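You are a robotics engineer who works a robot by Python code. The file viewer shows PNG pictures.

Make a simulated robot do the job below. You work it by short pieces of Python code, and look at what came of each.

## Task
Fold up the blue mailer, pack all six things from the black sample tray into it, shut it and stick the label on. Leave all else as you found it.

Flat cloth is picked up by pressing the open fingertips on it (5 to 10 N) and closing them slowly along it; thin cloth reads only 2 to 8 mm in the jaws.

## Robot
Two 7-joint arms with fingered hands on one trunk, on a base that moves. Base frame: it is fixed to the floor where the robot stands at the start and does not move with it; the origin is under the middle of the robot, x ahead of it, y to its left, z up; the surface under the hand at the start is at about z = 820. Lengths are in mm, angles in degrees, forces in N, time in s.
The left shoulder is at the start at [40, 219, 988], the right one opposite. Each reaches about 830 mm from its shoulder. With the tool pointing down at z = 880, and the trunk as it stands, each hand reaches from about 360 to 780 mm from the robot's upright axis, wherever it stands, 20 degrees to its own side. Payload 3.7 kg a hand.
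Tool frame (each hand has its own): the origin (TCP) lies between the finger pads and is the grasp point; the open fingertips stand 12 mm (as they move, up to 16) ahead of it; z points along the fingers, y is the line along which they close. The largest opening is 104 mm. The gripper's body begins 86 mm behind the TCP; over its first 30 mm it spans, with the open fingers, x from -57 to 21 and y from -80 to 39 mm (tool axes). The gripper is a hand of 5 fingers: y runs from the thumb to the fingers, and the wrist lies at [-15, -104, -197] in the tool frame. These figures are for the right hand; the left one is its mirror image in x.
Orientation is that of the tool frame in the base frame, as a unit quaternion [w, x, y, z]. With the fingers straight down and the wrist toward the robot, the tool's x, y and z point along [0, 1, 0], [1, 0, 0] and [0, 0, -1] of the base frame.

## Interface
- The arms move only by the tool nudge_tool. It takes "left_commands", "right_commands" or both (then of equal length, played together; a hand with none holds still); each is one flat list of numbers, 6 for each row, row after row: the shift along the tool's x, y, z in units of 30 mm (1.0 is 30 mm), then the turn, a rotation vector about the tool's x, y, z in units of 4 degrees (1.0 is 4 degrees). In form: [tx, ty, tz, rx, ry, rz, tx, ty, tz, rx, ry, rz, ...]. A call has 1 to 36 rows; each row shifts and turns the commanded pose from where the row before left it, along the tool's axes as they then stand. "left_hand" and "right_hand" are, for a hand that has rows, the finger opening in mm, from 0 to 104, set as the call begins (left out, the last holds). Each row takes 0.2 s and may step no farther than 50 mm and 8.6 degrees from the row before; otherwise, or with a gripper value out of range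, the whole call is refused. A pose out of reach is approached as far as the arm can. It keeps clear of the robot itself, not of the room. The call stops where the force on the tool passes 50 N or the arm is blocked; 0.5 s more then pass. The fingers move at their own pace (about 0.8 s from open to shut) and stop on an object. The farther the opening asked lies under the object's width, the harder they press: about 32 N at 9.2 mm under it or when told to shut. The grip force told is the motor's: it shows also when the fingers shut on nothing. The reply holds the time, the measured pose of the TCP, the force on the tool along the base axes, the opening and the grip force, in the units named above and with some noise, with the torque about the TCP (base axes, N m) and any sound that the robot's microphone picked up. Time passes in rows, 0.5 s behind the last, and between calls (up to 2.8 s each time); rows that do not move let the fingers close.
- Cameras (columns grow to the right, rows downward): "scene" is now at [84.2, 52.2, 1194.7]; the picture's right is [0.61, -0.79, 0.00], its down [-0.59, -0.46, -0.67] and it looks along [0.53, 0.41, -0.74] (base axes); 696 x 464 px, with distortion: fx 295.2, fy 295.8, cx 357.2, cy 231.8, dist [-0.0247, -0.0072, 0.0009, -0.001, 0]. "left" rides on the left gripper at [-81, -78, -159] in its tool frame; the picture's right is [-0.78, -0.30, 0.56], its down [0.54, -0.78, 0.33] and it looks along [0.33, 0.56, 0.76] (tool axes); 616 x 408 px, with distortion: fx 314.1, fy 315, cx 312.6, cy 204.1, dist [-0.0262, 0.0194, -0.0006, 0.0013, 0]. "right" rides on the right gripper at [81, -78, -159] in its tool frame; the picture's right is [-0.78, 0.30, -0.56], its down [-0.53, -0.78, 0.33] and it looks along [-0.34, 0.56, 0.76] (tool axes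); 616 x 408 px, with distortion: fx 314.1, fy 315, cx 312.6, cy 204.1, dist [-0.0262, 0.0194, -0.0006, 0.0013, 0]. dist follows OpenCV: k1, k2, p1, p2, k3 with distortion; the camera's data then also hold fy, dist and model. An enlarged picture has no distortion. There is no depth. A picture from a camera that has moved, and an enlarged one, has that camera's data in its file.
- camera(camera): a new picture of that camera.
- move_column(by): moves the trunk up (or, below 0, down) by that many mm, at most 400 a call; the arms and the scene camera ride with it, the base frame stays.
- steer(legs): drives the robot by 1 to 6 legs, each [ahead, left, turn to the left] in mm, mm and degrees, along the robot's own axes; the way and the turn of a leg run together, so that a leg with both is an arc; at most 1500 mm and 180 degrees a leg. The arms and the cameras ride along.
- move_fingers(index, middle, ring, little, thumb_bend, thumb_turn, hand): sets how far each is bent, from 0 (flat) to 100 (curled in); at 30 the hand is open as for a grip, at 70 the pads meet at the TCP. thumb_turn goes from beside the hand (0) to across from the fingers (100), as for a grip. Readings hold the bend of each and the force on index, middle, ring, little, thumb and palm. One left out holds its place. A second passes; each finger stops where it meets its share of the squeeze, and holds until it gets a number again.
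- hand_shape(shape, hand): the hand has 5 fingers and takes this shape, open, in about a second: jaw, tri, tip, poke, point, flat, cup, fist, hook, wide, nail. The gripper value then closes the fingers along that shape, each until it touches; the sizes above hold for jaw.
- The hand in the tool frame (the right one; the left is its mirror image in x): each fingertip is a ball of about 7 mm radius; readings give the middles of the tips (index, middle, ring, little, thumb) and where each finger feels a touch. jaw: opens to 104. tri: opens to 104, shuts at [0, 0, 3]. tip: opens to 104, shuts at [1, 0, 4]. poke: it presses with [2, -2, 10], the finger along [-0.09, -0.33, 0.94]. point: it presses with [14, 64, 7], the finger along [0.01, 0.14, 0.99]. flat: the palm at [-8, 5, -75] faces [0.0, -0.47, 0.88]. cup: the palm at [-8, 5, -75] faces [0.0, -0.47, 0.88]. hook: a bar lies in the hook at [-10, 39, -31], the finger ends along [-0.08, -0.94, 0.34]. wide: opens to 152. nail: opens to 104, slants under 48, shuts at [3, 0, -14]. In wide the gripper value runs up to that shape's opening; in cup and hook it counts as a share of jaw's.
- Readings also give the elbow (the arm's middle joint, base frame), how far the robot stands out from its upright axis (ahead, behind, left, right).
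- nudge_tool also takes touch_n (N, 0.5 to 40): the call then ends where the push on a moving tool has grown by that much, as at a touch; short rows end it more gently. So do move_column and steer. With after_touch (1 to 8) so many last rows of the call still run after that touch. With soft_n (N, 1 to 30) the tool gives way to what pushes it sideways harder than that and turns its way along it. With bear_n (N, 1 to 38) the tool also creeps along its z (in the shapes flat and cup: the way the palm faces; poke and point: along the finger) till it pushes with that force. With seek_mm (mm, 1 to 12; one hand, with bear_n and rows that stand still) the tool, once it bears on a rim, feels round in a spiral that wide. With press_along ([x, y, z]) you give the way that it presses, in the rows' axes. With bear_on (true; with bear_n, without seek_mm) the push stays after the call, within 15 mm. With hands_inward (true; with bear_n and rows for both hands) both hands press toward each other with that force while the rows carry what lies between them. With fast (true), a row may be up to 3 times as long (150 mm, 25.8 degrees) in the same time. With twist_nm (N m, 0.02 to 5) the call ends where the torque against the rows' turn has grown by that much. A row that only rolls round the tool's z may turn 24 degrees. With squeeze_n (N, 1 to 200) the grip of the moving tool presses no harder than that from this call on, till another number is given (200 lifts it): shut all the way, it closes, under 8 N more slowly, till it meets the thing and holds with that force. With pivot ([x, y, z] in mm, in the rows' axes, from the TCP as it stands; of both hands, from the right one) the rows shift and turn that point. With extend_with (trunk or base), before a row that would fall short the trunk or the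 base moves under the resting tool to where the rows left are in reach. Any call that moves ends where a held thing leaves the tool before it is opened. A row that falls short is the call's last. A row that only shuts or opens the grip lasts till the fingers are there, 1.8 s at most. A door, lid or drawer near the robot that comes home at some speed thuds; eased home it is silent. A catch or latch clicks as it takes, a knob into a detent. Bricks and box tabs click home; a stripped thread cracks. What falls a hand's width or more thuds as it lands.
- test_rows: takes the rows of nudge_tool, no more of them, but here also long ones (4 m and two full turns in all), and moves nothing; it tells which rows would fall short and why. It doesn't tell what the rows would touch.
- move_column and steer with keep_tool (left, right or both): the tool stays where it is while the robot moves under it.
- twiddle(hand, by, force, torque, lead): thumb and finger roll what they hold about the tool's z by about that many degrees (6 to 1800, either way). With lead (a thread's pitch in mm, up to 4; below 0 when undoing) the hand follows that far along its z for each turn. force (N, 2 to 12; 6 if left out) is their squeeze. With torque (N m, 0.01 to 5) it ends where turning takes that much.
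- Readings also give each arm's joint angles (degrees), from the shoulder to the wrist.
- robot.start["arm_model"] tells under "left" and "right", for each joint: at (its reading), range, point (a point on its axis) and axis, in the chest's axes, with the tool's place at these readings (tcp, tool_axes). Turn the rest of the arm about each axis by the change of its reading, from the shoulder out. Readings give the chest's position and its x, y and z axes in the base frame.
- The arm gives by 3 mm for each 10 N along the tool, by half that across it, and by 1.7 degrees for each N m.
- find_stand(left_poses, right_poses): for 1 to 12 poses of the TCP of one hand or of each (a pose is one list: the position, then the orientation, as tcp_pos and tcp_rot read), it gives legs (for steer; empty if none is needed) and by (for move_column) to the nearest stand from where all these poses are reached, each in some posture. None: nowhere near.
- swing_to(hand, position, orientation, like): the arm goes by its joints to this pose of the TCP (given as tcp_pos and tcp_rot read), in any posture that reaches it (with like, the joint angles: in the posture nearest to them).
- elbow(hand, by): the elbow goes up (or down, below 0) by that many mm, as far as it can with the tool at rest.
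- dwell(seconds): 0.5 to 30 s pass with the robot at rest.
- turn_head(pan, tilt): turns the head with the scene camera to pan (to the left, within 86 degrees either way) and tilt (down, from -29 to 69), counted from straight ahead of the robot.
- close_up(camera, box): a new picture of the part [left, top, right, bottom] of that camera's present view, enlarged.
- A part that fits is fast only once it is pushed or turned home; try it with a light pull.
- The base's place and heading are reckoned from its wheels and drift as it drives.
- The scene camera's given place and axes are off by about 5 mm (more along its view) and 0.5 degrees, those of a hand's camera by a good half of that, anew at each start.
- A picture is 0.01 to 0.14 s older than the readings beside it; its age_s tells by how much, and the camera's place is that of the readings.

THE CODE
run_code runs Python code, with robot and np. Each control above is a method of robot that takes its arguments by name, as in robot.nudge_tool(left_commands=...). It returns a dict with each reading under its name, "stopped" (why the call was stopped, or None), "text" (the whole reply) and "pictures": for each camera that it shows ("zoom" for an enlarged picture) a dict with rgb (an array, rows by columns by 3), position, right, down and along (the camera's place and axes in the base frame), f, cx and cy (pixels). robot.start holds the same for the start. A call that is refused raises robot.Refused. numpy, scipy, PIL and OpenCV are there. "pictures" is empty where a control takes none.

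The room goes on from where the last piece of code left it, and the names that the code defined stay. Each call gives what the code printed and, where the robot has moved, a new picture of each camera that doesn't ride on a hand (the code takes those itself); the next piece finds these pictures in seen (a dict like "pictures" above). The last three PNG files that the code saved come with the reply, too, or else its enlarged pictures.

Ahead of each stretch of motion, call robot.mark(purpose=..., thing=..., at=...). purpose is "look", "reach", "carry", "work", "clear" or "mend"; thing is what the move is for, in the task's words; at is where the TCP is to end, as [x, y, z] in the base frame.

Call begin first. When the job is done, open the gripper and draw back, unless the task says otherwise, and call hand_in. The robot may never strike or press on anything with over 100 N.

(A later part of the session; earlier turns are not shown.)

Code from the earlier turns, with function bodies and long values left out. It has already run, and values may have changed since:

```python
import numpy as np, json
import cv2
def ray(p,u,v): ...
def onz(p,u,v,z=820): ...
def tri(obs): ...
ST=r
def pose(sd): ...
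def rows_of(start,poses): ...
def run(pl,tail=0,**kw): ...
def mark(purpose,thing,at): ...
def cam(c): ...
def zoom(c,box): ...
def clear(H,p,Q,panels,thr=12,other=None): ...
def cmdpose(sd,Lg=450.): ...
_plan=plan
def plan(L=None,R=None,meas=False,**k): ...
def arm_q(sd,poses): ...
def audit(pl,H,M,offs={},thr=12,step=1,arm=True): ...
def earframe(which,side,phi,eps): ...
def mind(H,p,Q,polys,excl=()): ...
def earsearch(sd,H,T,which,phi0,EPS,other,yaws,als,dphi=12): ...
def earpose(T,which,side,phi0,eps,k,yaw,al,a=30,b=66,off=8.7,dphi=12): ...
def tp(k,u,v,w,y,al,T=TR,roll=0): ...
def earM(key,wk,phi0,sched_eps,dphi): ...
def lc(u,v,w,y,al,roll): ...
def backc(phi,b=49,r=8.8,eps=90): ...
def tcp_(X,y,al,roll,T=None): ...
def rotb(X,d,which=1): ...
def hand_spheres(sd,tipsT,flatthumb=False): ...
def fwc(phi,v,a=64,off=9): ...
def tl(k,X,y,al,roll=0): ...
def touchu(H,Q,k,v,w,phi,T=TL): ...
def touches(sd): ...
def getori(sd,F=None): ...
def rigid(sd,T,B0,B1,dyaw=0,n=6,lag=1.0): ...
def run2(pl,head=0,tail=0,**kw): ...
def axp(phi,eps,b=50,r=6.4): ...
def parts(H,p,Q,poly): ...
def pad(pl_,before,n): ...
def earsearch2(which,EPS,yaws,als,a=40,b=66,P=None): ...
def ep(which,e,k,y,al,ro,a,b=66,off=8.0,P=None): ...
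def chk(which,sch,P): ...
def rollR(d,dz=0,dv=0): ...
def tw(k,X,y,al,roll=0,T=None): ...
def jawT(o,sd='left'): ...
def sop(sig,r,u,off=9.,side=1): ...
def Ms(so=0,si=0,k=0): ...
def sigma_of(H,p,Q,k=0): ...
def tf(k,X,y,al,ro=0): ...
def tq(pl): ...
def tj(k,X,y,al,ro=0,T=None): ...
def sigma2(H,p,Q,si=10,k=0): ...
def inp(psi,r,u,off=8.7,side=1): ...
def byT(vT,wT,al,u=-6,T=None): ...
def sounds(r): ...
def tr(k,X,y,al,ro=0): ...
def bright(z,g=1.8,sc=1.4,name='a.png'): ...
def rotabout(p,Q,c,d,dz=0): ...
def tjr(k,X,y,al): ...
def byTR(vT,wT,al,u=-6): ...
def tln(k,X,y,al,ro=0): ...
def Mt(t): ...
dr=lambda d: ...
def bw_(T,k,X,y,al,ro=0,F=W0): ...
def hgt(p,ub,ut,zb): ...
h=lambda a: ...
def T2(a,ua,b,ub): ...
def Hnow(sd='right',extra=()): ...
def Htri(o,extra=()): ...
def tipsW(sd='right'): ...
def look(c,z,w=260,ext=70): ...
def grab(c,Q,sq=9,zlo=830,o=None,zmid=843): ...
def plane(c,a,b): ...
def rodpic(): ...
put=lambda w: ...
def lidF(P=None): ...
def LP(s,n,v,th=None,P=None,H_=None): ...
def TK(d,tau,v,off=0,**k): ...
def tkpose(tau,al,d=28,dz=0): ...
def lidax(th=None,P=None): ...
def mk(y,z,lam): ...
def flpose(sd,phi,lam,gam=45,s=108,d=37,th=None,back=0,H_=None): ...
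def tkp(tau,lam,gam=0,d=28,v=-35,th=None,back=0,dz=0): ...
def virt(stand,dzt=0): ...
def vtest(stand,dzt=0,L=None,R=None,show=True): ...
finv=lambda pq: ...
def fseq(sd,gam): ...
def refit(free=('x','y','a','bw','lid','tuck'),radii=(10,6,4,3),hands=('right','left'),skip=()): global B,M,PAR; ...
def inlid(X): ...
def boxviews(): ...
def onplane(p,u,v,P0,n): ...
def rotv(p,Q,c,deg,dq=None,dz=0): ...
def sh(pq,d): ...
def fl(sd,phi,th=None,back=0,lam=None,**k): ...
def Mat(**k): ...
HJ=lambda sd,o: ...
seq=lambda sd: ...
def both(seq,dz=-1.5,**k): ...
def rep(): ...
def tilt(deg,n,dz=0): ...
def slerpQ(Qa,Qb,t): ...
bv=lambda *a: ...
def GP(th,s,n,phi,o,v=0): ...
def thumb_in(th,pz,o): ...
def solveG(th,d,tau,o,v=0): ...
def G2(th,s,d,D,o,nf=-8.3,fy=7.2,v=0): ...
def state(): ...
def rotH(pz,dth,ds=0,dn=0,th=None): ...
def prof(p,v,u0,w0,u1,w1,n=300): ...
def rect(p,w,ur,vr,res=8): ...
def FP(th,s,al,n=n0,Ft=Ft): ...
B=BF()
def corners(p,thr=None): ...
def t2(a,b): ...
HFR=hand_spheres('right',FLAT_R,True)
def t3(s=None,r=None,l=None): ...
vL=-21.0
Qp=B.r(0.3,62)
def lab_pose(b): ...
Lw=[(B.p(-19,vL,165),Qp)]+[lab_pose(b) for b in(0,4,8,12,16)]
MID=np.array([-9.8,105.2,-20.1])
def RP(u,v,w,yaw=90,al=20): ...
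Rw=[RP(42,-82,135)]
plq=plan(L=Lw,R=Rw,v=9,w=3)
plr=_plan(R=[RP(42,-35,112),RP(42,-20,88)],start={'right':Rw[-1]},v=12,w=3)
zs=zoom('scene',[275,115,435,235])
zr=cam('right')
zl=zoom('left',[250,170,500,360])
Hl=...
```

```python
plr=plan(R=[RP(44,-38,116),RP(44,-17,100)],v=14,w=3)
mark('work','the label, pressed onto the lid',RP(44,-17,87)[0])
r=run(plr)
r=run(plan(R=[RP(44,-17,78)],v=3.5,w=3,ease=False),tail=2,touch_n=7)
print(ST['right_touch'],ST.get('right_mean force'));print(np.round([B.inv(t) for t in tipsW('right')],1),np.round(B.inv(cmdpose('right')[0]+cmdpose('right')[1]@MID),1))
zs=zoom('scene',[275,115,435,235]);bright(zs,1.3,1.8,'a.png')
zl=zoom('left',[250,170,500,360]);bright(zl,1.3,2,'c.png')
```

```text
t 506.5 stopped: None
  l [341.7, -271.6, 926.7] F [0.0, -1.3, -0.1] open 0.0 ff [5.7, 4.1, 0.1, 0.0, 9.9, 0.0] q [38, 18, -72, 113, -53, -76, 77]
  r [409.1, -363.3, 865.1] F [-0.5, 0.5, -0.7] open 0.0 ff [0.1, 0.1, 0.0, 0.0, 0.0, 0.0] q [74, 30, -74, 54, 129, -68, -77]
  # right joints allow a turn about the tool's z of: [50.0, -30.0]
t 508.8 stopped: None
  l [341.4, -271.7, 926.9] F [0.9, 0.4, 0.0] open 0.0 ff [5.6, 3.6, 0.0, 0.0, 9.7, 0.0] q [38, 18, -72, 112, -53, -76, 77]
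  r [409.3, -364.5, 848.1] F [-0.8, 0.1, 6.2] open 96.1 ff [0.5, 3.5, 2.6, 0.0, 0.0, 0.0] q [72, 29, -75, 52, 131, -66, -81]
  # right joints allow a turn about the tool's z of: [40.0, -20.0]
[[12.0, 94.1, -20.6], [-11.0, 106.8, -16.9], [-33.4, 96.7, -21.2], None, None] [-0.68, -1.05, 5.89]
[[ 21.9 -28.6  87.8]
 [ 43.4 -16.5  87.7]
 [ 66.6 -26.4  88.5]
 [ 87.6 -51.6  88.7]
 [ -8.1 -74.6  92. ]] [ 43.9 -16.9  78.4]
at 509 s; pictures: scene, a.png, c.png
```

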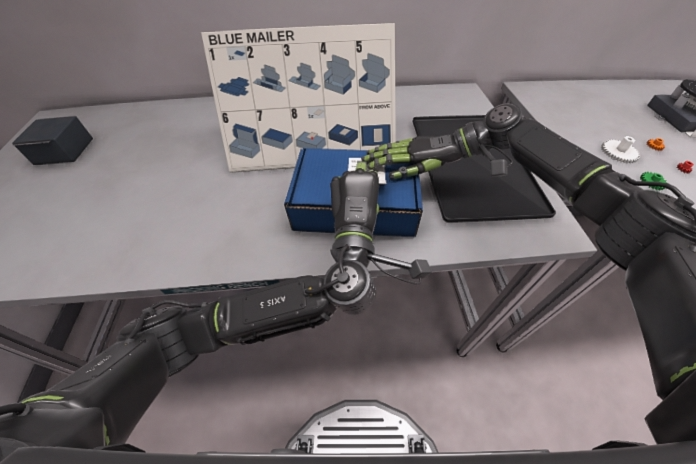

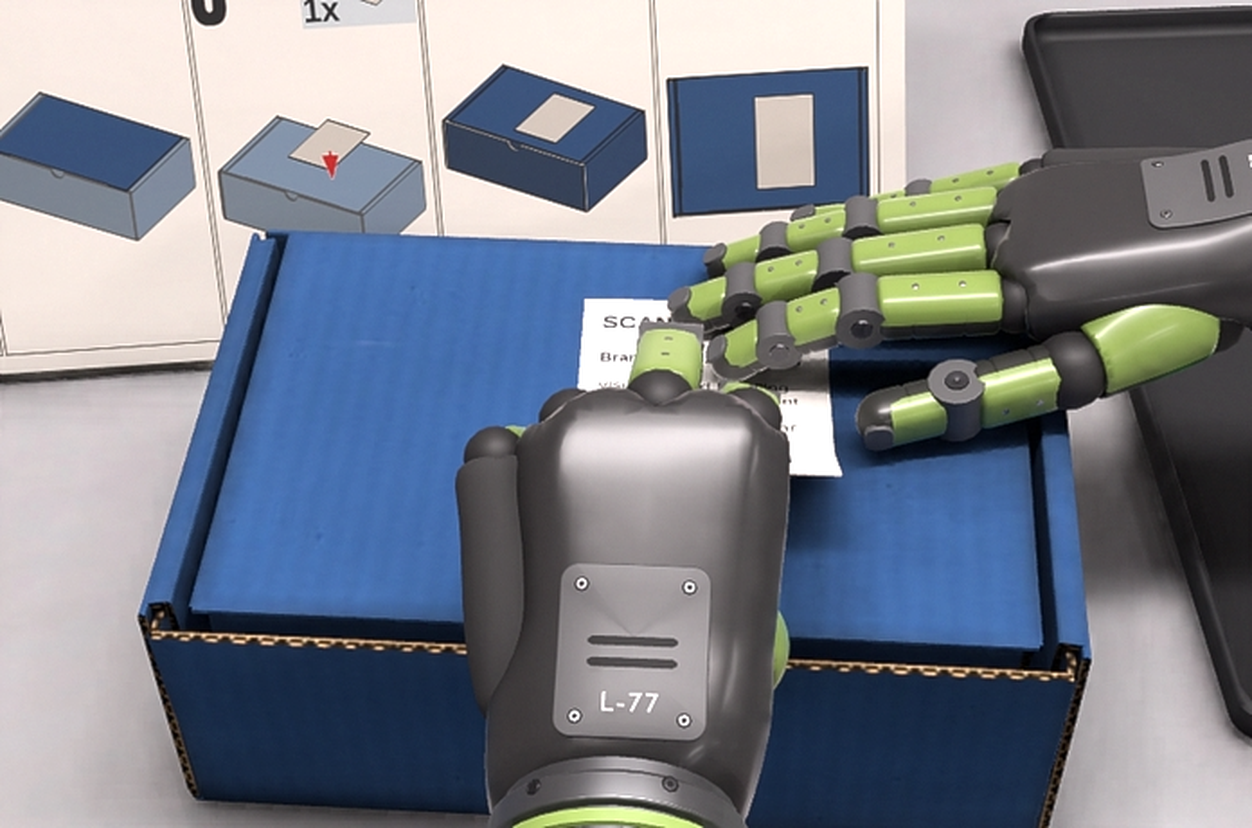

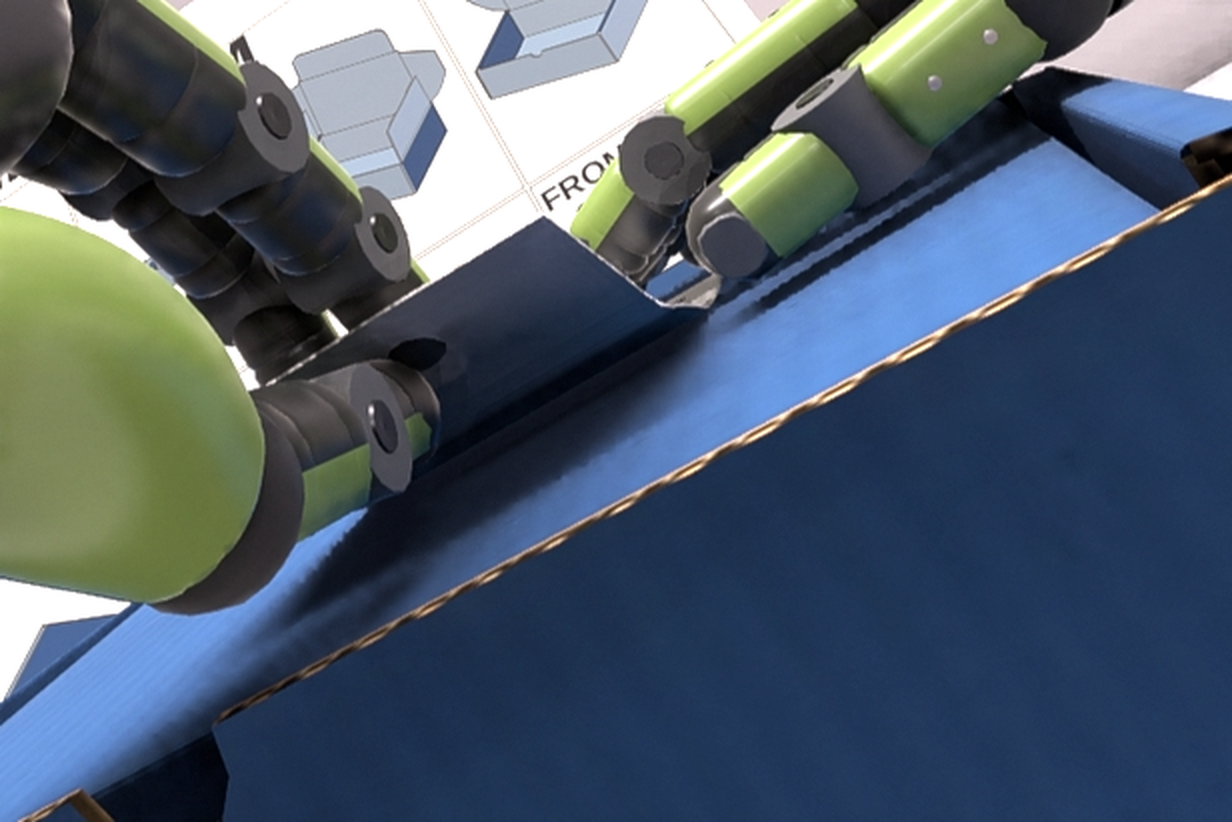

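```python
pc,Qc=cmdpose('left')
Lw=[(pc-Qc[:,2]*22,Qc),(B.p(-88,-10,138),Qc),(B.p(-100,90,175),B.r(0,58)),(B.p(-90,215,185),B.r(0,52))]
pls=plan(L=Lw,v=18,w=4);print(len(pls['left'][1]),tq(pls))
audit(pls,{'left':HJ('left',12),'right':HFR},Mat(),thr=15,step=3)
mark('clear','the label',Lw[-1][0])
r=run2(pls,head=1,left_hand=12)
print(ST['right_touch'],ST['right_finger forces'])
zs=zoom('scene',[275,115,435,235]);bright(zs,1.2,1.8,'a.png')
zr=cam('right');bright(zr,1.3,2,'b.png')
zl=cam('left');bright(zl,1.3,2,'c.png')
```

```text
18 left hand would fall short: row 14 (row 14: joint 4 at its end (1 is at the shoulder); short by 19.0 mm and 1.0 degrees; another posture of the arm reaches the last pose; with extend_with the robot looks for a place from which the rows are in reach)
0  l [-48 -21 110] r366 fw:thumb 13; lid:thumb 8; tuck:thumb 13 |
3  l [-88 -11 137] r319  |
6  l [-95  35 161] r276  |
9  l [-100   87  175] r244  |
12  l [-100  139  181] r227 IK10  |
15  l [-94 192 185] r231 IK6  |
left [ 40.  72. -53. 142. -14. -61.  85.]
t 513.5 stopped: None
  l [296.1, -114.8, 999.1] F [1.1, -1.0, -0.4] open 14.2 ff [0.0, 0.0, 0.0, 0.0, 0.6, 0.0] q [37, 48, -56, 144, -27, -76, 71]
  r [409.2, -362.9, 850.8] F [-1.4, -0.9, 7.7] open 96.1 ff [1.1, 4.8, 2.0, 0.0, 0.0, 0.1] q [72, 29, -74, 52, 132, -67, -82]
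  # left hand out of reach, approached as far as the arm can: row 14 (row 14: joint 4 at its end (1 is at the shoulder); short by 9.0 mm and 0.0 degrees)
  # left joints allow a turn about the tool's z of: [320.0, -90.0]
[[11.8, 93.2, -19.2], [-10.7, 104.2, -14.9], [-32.5, 96.4, -18.7], None, None] [1.1, 4.8, 2.0, 0.0, 0.0, 0.1]
at 513 s; pictures: scene, a.png, b.png, c.png
```

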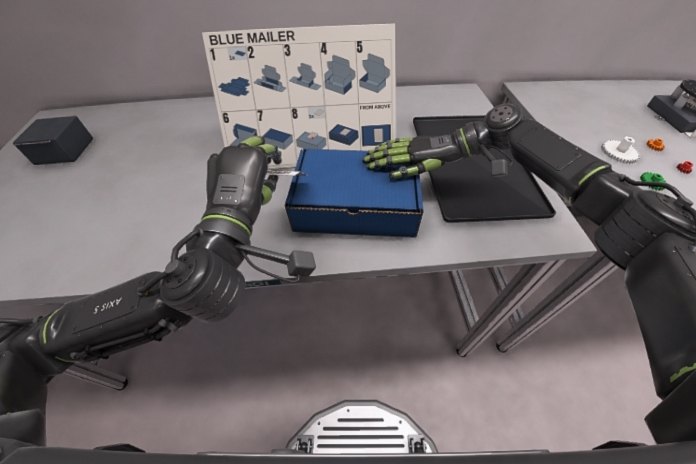

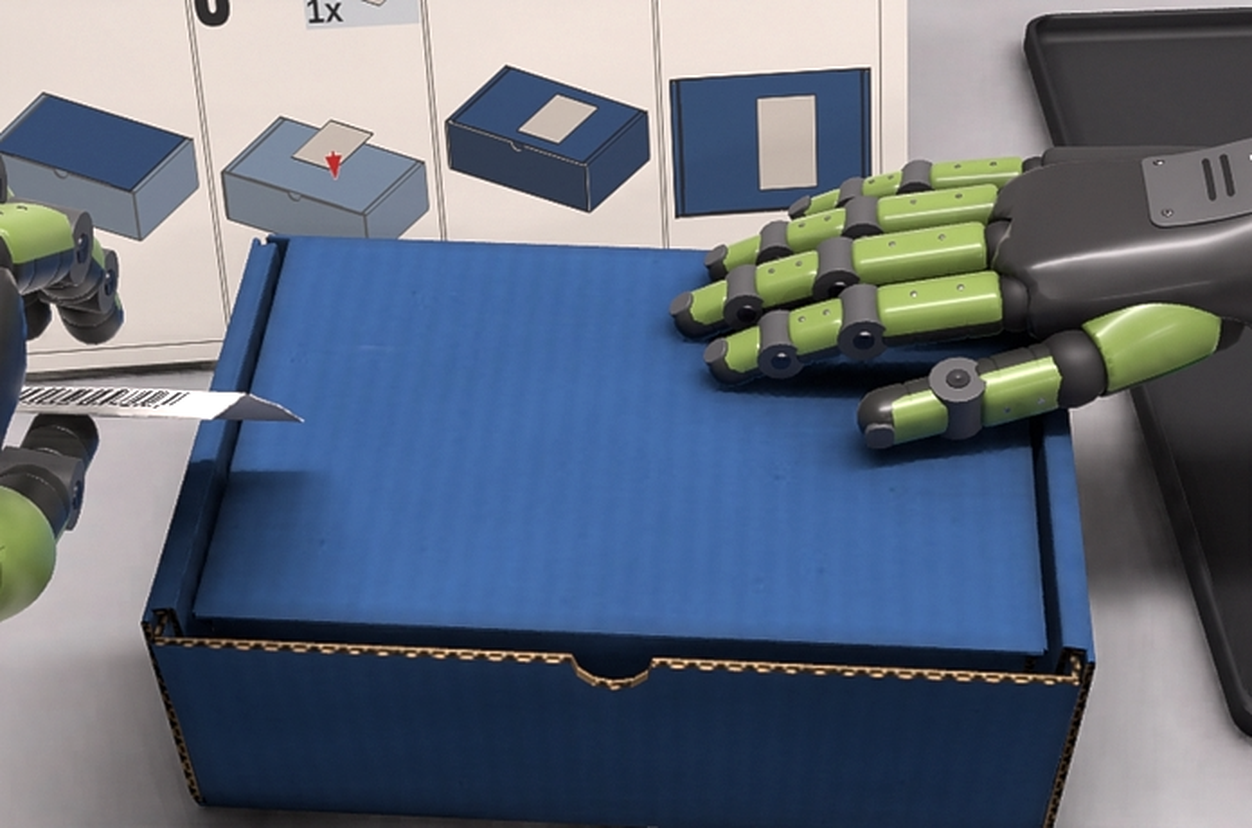

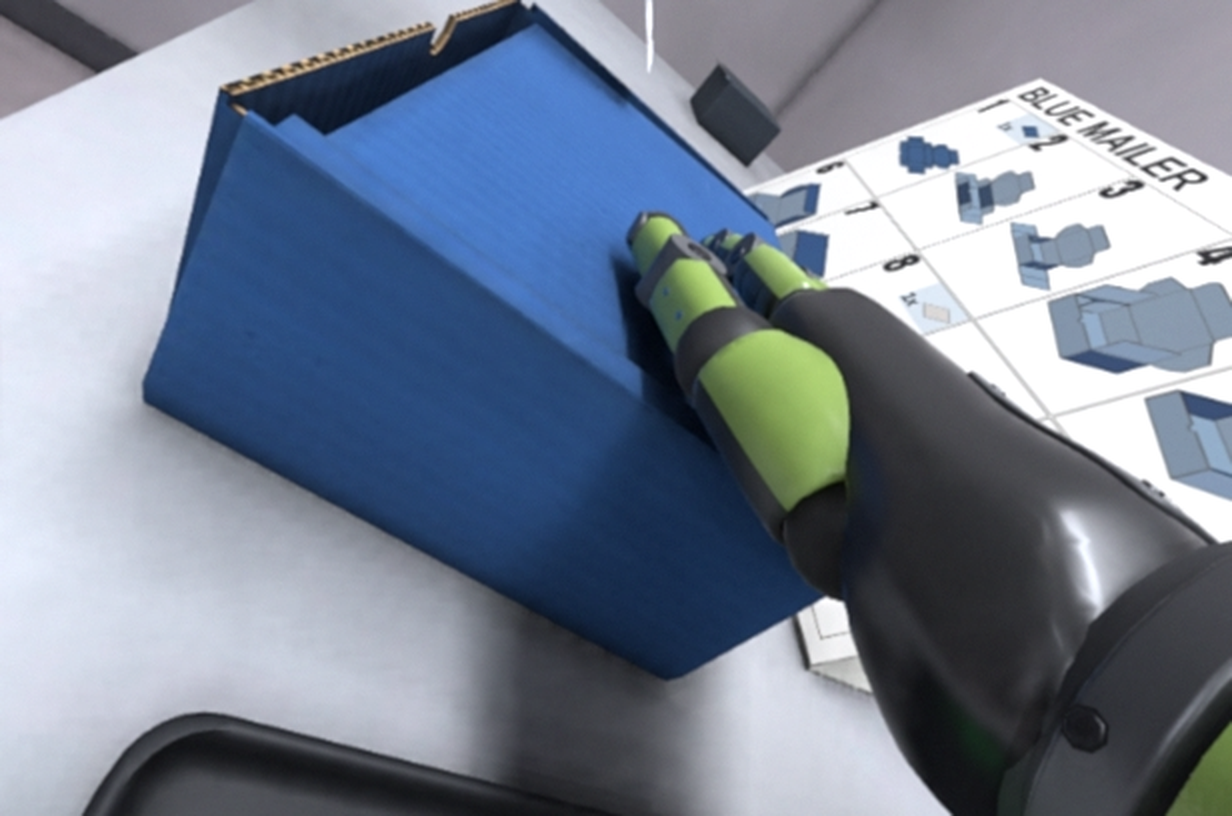

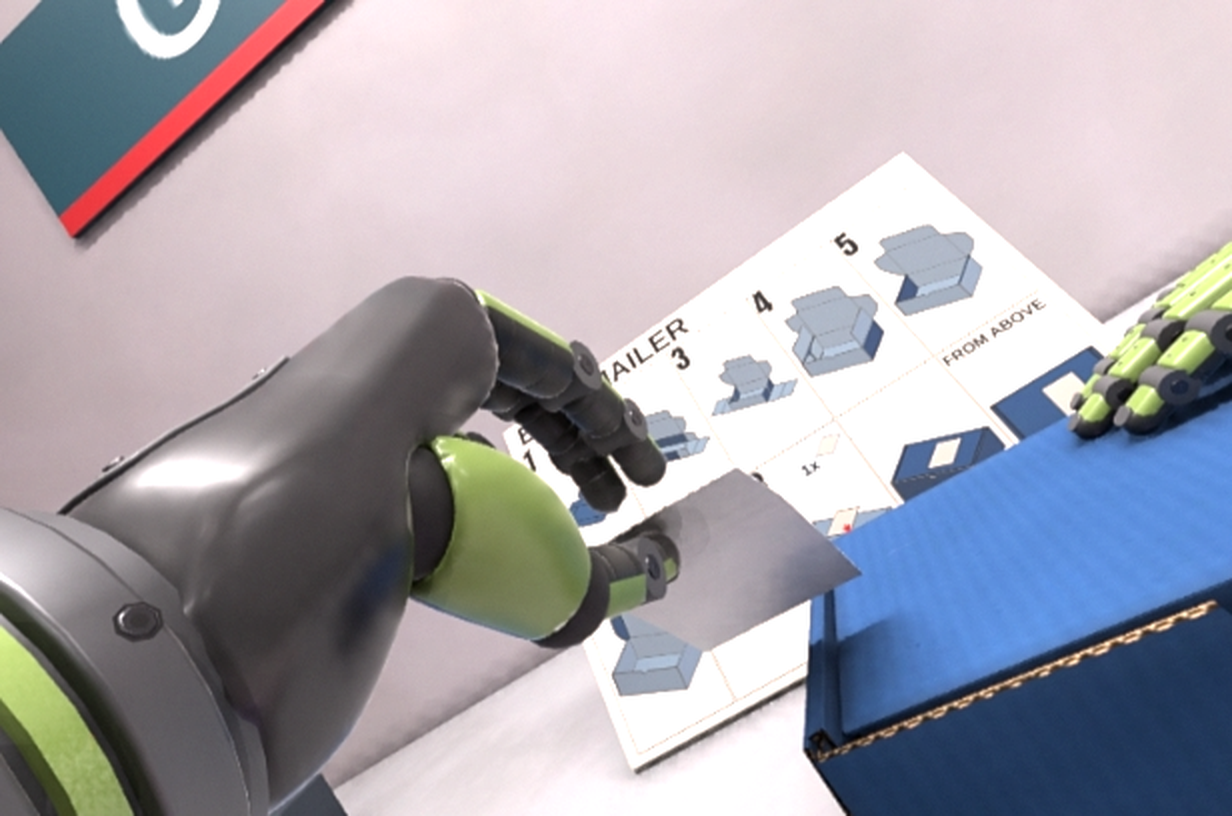

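```python
print(ST['text'][:900])
zs=zoom('scene',[255,140,325,200]);bright(zs,1.2,1.8,'a.png')
zl=zoom('left',[285,215,450,340]);bright(zl,1.4,2,'c.png')
print(np.round([B.inv(t) for t in tipsW('right')],1))
```

```text
clock: 513.5
left_tcp_pos: [296.1, -114.8, 999.1]
left_tcp_rot: [0.347, 0.651, 0.596, 0.318]
left_wrist_force: [1.1, -1.0, -0.4]
left_moment: [0.04, -0.01, 0.0]
left_grip_width: 14.2
left_finger_force: 0.1
left_shape: tri
left_bend: [66.0, 66.0, 95.0, 96.0, 64.0, 100.0]
left_finger forces: [0.0, 0.0, 0.0, 0.0, 0.6, 0.0]
left_fingertips: [[-9.3, 13.3, 4.3], [9.1, 13.3, 3.8], [25.6, -7.4, -55.9], [36.2, -9.0, -62.8], [0.0, -16.4, 3.6]]
left_touch: [-, -, -, -, [-0.9, -8.1, 3.4]]
left_joint angles: [36.7, 48.3, -56.3, 143.7, -27.1, -76.4, 70.9]
left_elbow: [18.5, 193.3, 935.9]
left hand out of reach, approached as far as the arm can: row 14 (row 14: joint 4 at its end (1 is at the shoulder); short by 9.0 mm and 0.0 degrees)
right_tcp_pos: [409.2, -362.9, 850.8]
right_tcp_rot: [0.012, 0.04, 0.982, 0.186]
right_wrist_force: [-1.4, -0.9, 7.7]
right_moment: [0.72, -0.25, 0.12]
right_grip_width:
[[ 20.6 -27.   89.1]
 [ 44.  -15.6  87.9]
 [ 66.3 -24.4  89.3]
 [ 88.  -50.9  91.7]
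 [ -8.7 -73.3  94.7]]
at 513 s; pictures: a.png, c.png
```

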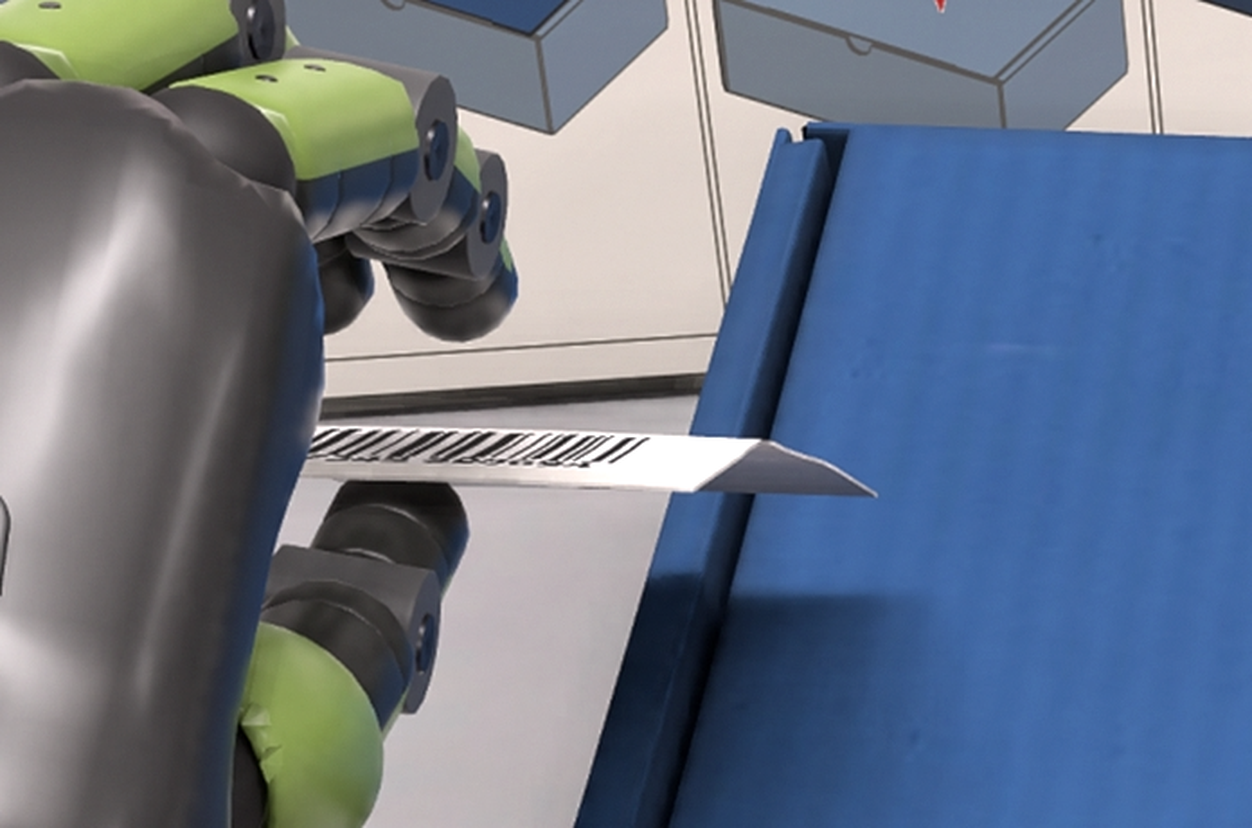

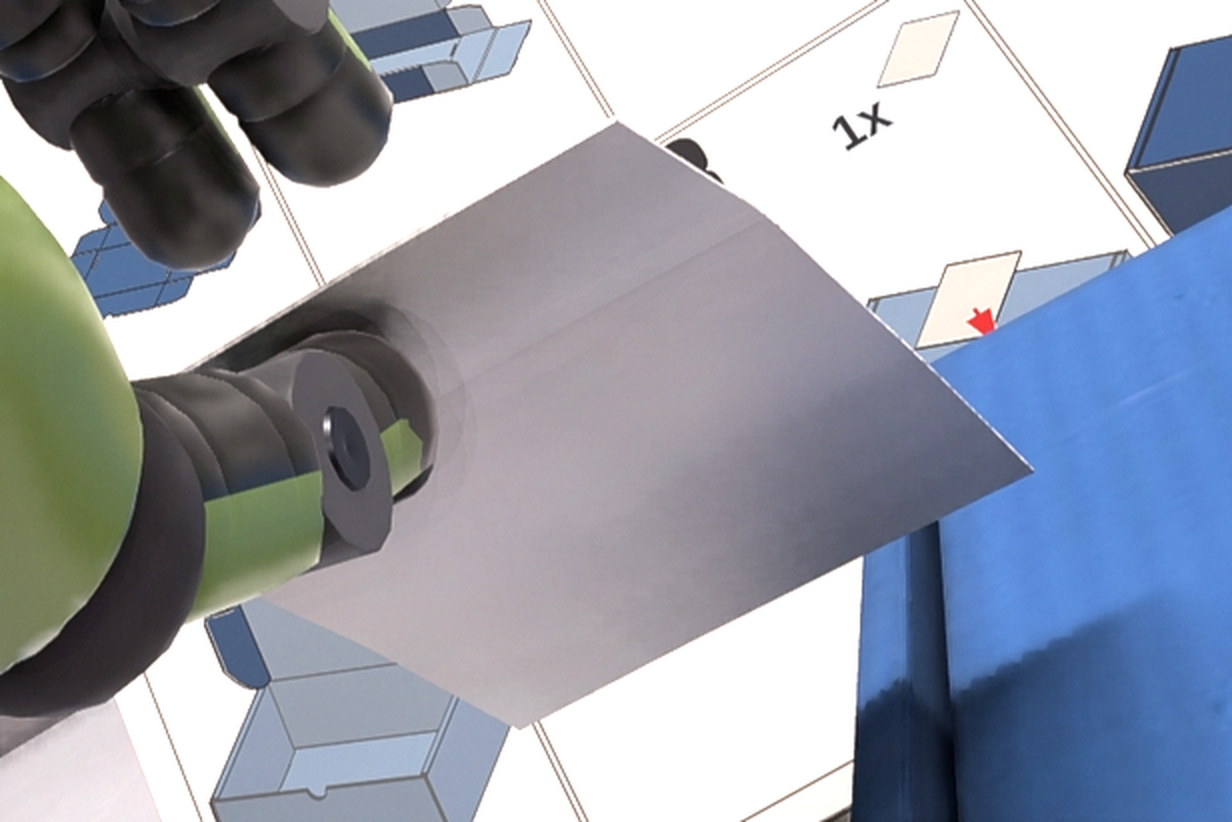

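```python
pL,QL=pose('left');LT={}
for nm,a,b in(('nearR',(693,491),(617,121)),('kink',(763,439),(762,217)),('farR',(878,495),(1034,470))):
    X,e=tri([(zs,a[0]/1.8,a[1]/1.8),(zl,b[0]/2,b[1]/2)]);LT[nm]=QL.T@(X-pL);print(nm,np.round(B.inv(X),1),np.round(LT[nm],1),np.round(e,1))
# far left corner: on its ray, 76.3 mm from the far right one
o,d=ray(zl,520/2,729/2);XR=pL+QL@LT['farR']
bq=(o-XR)@d;disc=bq*bq-((o-XR)@(o-XR)-76.3**2)
for t in(-bq-np.sqrt(disc),-bq+np.sqrt(disc)): print('farL',np.round(QL.T@(o+t*d-pL),1))
print(getori('left'),np.round(B.inv(pL),1),np.round(B.inv(cmdpose('left')[0]),1))
print(np.linalg.norm(LT['kink']-LT['nearR']),np.linalg.norm(LT['farR']-LT['kink']))
```

```text
nearR [-109.9   90.7  175.4] [-39.5  -8.4  -5.9] [0.5 0.5]
kink [-76.7  92.  155. ] [-38.1  -6.8  33. ] [0.7 0.7]
farR [-24.   93.3 100. ] [-36.8 -23.2 107.4] [0.2 0.2]
farL [ 16.9 -35.7  54.7]
farL [ 39.4 -25.  103.7]
[-0.1 56.1  0. ] [-100.2  130.1  179.1] [-99.  129.8 179.7]
38.98673524859672 76.19859916278304
at 513 s; pictures: scene
```

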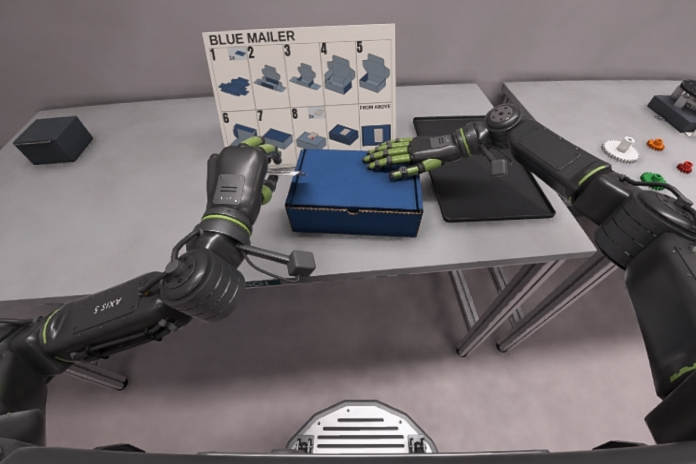

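```python
J1=np.array([0.2,-7.4,32.3])
def lab2(xj,hj,al,u_far=56.0,v=-19.0):
    Q=B.r(-1.5,al);wl=82.5-1.3*xj/76
    return (B.p(u_far-xj,v,wl+0.6+hj)-Q@J1,Q)
Lw=[(B.p(-62,60,186),B.r(-1,56)),lab2(51.5,72,56),lab2(51.5,56,56),lab2(62.4,43.7,54),lab2(70.3,29.1,51.5),lab2(75.2,9,48),lab2(76.2,0.5,46)]
for g in Lw: print(np.round(B.inv(g[0]),1))
TIPS=np.array([[12.1,93.5,-21.2],[-10.2,106.2,-20.0],[-33.3,97.5,-24.4],[-54.9,73.9,-33.8],[39.7,57.2,-47.4]]);MID=TIPS[1]
def RP(u,v,w,yaw=90,al=11,roll=3):
    Q=B.r(yaw,al,roll);return (B.p(u,v,w)-Q@MID,Q)
g=RP(23,-14,88.5);print(np.round([B.inv(g[0]+g[1]@t) for t in TIPS],1))
pc,Qc=cmdpose('right')
Rw=[(pc+[0,0,22],Qc),RP(30,-70,116,al=14,roll=2),RP(24,-88,114)]
plA=plan(L=Lw[:2],R=Rw,v=22,w=3);plB=_plan(L=Lw[2:],start={'left':Lw[1]},v=8,w=2)
nB=len(plB['left'][1])
plt_={'left':(plA['left'][0],plA['left'][1]+plB['left'][1]),'right':(plA['right'][0],plA['right'][1]+[Rw[-1]]*nB)}
print(len(plt_['left'][1]),tq(plt_))
HL12=HJ('left',14)+[('label',np.array([x,y,z]),1) for x in(-38,0,38) for y,z in((-8,-6),(-7,33))]
HLfull=HL12+[('label',np.array([x,y,z]),1) for x in(-38,0,38) for y,z in((-15,70),(-24,106))]
audit(plA,{'left':HLfull,'right':HFR},Mat(),thr=20,step=1)
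audit({k:(v[0],v[1][-nB:]) for k,v in plt_.items()},{'left':HL12,'right':HFR},Mat(),thr=12,step=3,arm=False)
for q in(RP(24,-60,108),RP(23,-35,102),RP(23,-14,98),RP(23,-14,88)): print(clear(HFR,*q,Mat(),10,(HL12,*Lw[-1])))
```

```text
[-62.  60. 186.]
[-18.1 -18.6 178.4]
[-18.1 -18.6 162.4]
[-28.2 -18.6 150.7]
[-35.  -18.7 136.9]
[-38.3 -18.7 117.9]
[-38.3 -18.7 110.1]
[[  0.7 -26.7  88.4]
 [ 23.  -14.   88.5]
 [ 46.2 -23.4  89.9]
 [ 68.  -48.3  93.5]
 [-25.9 -67.3 108.6]]
20 every row is in reach
0  l [-94 121 181] r236 IK2 lid:label 20; so0:label 18; si0:label 17 | r [  34 -109   31] r567 bw:little -0; lid:middle -4; fl1:thumb 13; so1:thumb 11; si1:thumb 10 |
1  l [-86 104 183] r246  | r [  34 -109   44] r564 bw:little 12; lid:middle 8 |
2  l [-75  85 185] r260  | r [  32 -116   55] r562 lid:middle 17 |
3  l [-65  65 186] r275  | r [  29 -129   61] r558  |
4  l [-54  45 186] r292  | r [  25 -143   65] r556  |
5  l [-43  26 185] r309 other label-middle 40 | r [  21 -157   69] r553 other middle-label 40 |
6  l [-32   6 183] r328 lid:label 20; other label-middle 36 | r [  17 -171   72] r551 other middle-label 36 |
7  l [-23 -10 180] r344 lid:label 17; other label-middle 29 | r [  14 -182   74] r549 other middle-label 29 |
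8  l [-18 -19 178] r353 lid:label 15; other label-middle 26 | r [  12 -188   75] r549 other middle-label 26 |
left [ 48.  17. -65. 117. -32. -79.  65.]
right [ 80.  39. -79.  60. 127. -75. -71.]
0  l [-18 -19 175] r353  | r [  12 -188   75] r549  |
3  l [-24 -19 155] r353 other label-index 36 | r [  12 -188   75] r549 other index-label 36 |
6  l [-35 -19 135] r348  | r [  12 -188   75] r549  |
9  l [-38 -19 113] r350 lid:label 4 | r [  12 -188   75] r549  |
other index-label 32
other index-index 23
lid:middle 8; other index-index 18
lid:middle -2; other index-label 16
at 513 s; pictures: scene
```

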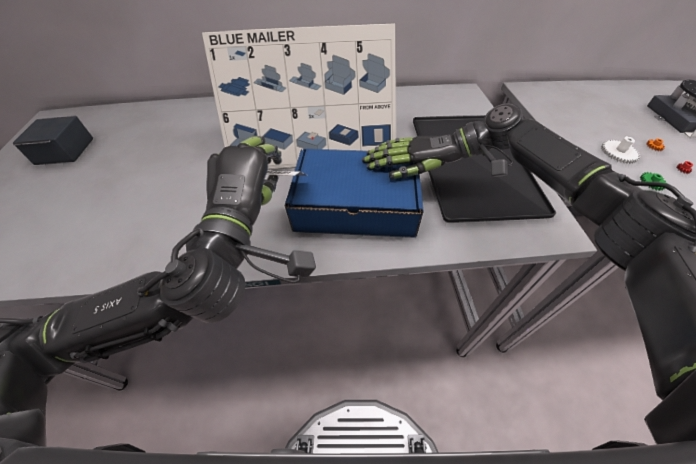

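```python
mark('mend','the label, back onto the lid of the blue mailer',Lw[-1][0])
r=run(plt_,tail=2)
print(ST['left_fingertips'],ST['left_touch'],ST.get('left_mean force'))
print(np.round(B.inv(pose('left')[0]),1),getori('left'));print(np.round([B.inv(t) for t in tipsW('right')],1))
zs=zoom('scene',[275,115,435,235]);bright(zs,1.2,1.8,'a.png')
zr=zoom('right',[170,20,400,175]);bright(zr,1.2,2,'b.png')
zl=zoom('left',[250,170,500,360]);bright(zl,1.3,2,'c.png')
```

```text
t 518.7 stopped: None
  l [346.6, -267.3, 929.4] F [0.8, 0.1, 0.0] open 15.1 ff [0.1, 0.1, 0.1, 0.0, 0.7, 0.0] q [43, 18, -66, 118, -27, -82, 65]
  r [379.9, -441.9, 895.6] F [-0.2, 0.7, 0.5] open 0.2 ff [0.0, 0.1, 0.1, 0.1, 0.0, 0.1] q [80, 39, -79, 60, 127, -75, -71]
  # left joints allow a turn about the tool's z of: [290.0, -70.0]
  # right joints allow a turn about the tool's z of: [220.0, -40.0]
[[-9.3, 13.3, 4.3], [9.1, 13.3, 3.8], [25.6, -7.4, -55.9], [36.2, -9.0, -62.8], [-1.4, -15.4, 2.8]] [None, None, None, None, [-0.4, -7.5, 2.3]] [0.15, 0.57, 0.13]
[-36.7 -17.4 109.4] [-1.5 45.8 -0.1]
[[   1.6 -100.1  116.2]
 [  24.6  -87.7  113.9]
 [  46.4  -96.5  116.3]
 [  68.5 -122.1  122.1]
 [ -27.5 -143.7  134.8]]
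at 519 s; pictures: scene, a.png, b.png, c.png
```

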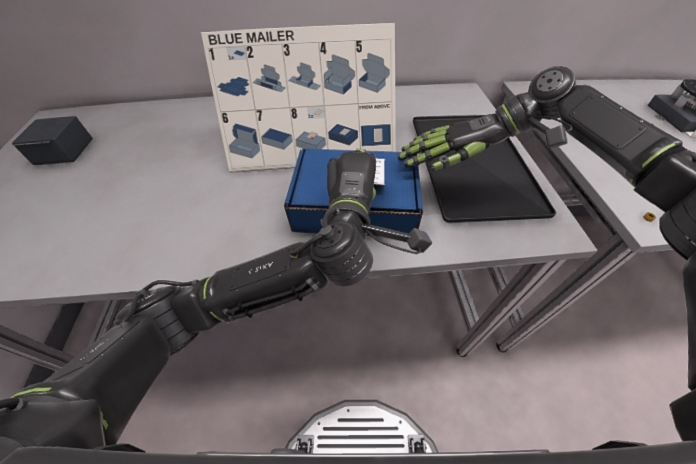

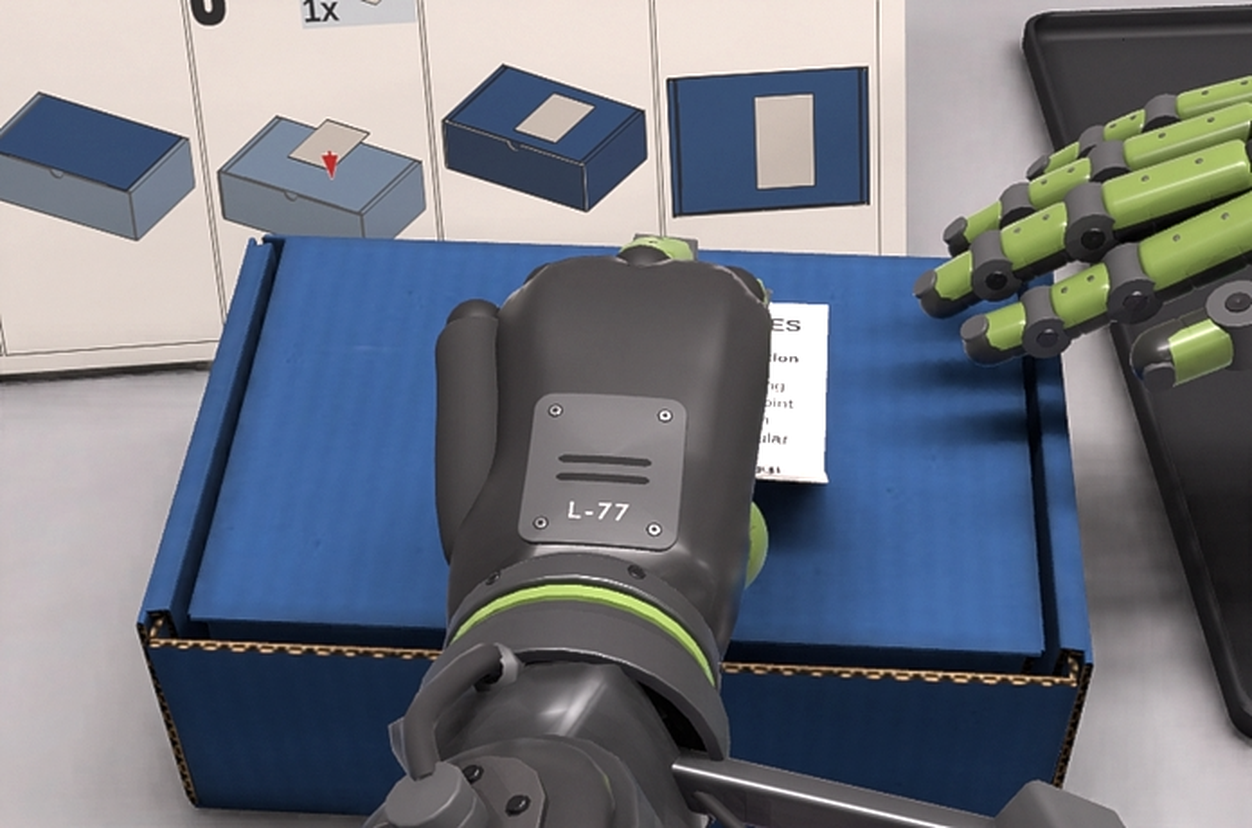

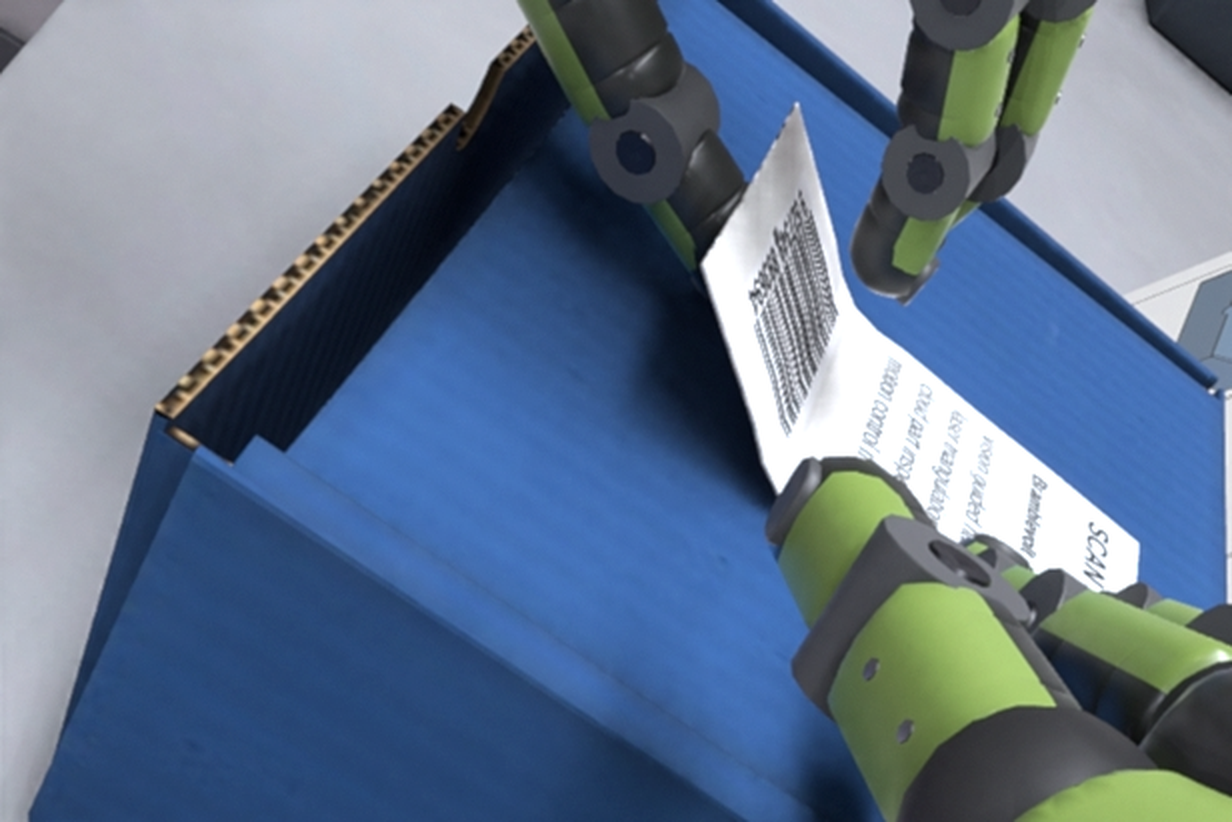

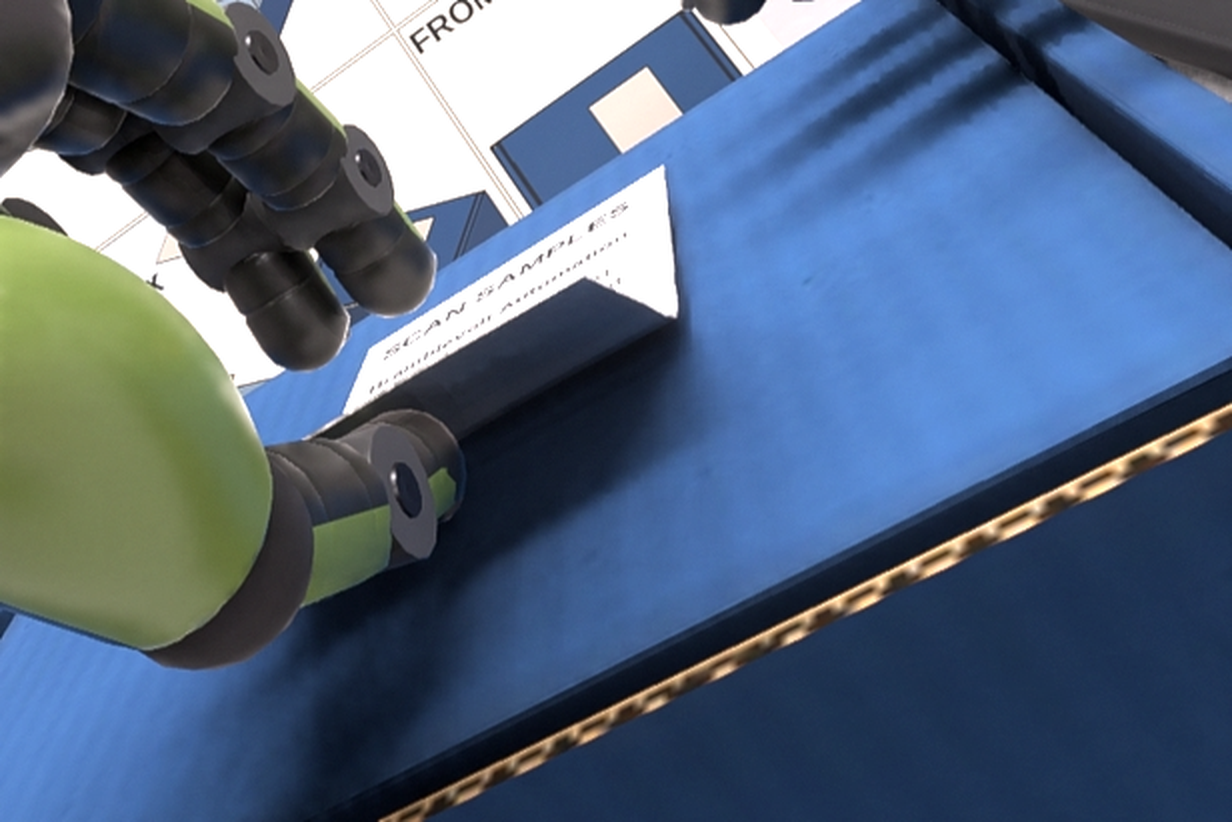

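```python
def t3(s=None,r=None,l=None):
    ob=[(p,a[0]/k,a[1]/k) for p,a,k in((zs,s,1.8),(zr,r,2),(zl,l,2)) if a is not None];X,e=tri(ob);return np.round(B.inv(X),1),np.round(e,1)
print('nearR',t3((828,483),(703,266),(586,276)));print('J1R',t3(None,(763,465),(678,317)));print('farR',t3((828,305),None,(664,165)));print('farL',t3(None,(1138,543),(369,349)))
print('nearL',t3(None,(797,103),(303,438)))
for nm,uv,w in(('BL',(287,238),83),('BR',(1023,259),83),('FR',(1042,655),80.5),('FL',(189,617),80.5),('labR',(828,305),83.3)): print(nm,np.round(B.inv(onz(zs,uv[0]/1.8,uv[1]/1.8,820+w)),1))
print('J1L',np.round(B.inv(onplane(zr,855/2,305/2,B.p(0,19,0),B.R[:,1])),1))
print(np.round([B.inv(t) for t in tipsW('left')],1))
```

```text
nearR (array([-51. , -56.6, 108.5]), array([0.8, 0.7, 1.2]))
J1R (array([-26. , -57.2,  87.6]), array([1.3, 1.3]))
farR (array([ 58.6, -57.9,  82.6]), array([0.8, 0.8]))
farL (array([57.1, 19.2, 83.7]), array([0.9, 0.9]))
nearL (array([-51.8,  -9.8, 114. ]), array([5.4, 5.4]))
BL [ 83.6 117.2  83. ]
BR [  85.3 -121.    83. ]
FR [ -84.4 -117.1   80.5]
FL [-83.3 116.6  80.5]
labR [ 58.2 -58.6  83.3]
J1L [-19.7  19.   86.9]
[[-24.6 -27.  116. ]
 [-24.5  -8.6 116.3]
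 [-81.3   9.4 143. ]
 [-87.1  20.2 146.6]
 [-45.5 -18.6  96.4]]
at 519 s; pictures: none, as the robot has not moved
```

```python
mark('work','the label, pressed onto the lid',RP(23,-14,88)[0])
r=run(plan(R=[RP(24,-45,106),RP(24,-14,99)],v=14,w=3))
r=run(plan(R=[RP(24,-14,69)],v=4,w=3,ease=False),tail=3,touch_n=13)
print(ST['right_touch'],ST.get('right_mean force'),ST['right_fingertips']);print(np.round([B.inv(t) for t in tipsW('right')],1),np.round(B.inv(cmdpose('right')[0]+cmdpose('right')[1]@MID),1))
print(ST['left_touch'],ST.get('left_mean force'))
zs=zoom('scene',[275,115,435,235]);bright(zs,1.2,1.8,'a.png')
zr=zoom('right',[170,0,400,155]);bright(zr,1.2,2,'b.png')
zl=zoom('left',[250,170,500,360]);bright(zl,1.3,2,'c.png')
```

```text
t 520.5 stopped: None
  l [346.5, -267.3, 929.5] F [1.4, -0.1, -0.1] open 14.5 ff [0.0, 0.0, 0.0, 0.0, 0.7, 0.0] q [43, 18, -66, 118, -27, -82, 65]
  r [386.5, -368.4, 879.5] F [-1.3, 0.9, 0.7] open 0.2 ff [0.1, 0.1, 0.1, 0.0, 0.1, 0.0] q [80, 32, -81, 62, 125, -68, -66]
  # right joints allow a turn about the tool's z of: [210.0, -40.0]
t 522.9 stopped: stopped in row 9 (right hand): the force on the tool changed by as much as was asked; the commanded pose now lies on the row's line, as far along as the tool got
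  l [346.0, -266.9, 931.1] F [1.0, 0.4, -0.4] open 14.6 ff [0.0, 0.0, 0.0, 0.0, 0.2, 0.1] q [44, 18, -66, 118, -27, -81, 65]
  r [387.7, -367.3, 863.3] F [0.3, -0.2, 4.6] open 0.2 ff [0.2, 3.5, 1.0, 0.1, 0.0, 0.0] q [76, 32, -78, 60, 126, -67, -70]
  # right joints allow a turn about the tool's z of: [50.0, -40.0]
  # stopped in row 9 (right hand): the force on the tool changed by as much as was asked; the commanded pose now lies on the row's line, as far along as the tool got
[None, [-11.1, 104.4, -14.0], [-33.1, 95.8, -17.8], None, None] None [[10.6, 94.7, -22.9], [-9.7, 106.1, -19.6], [-32.4, 96.7, -23.8], [-54.8, 74.4, -35.7], [41.9, 55.2, -47.3]]
[[  3.1 -27.5  89.2]
 [ 23.2 -15.4  88.1]
 [ 46.1 -25.3  89. ]
 [ 69.  -49.6  94.2]
 [-27.2 -72.1 104.3]] [ 24.9 -14.6  83.1]
[None, None, None, None, [0.1, -8.4, 2.0]] None
at 523 s; pictures: scene, a.png, b.png, c.png
```

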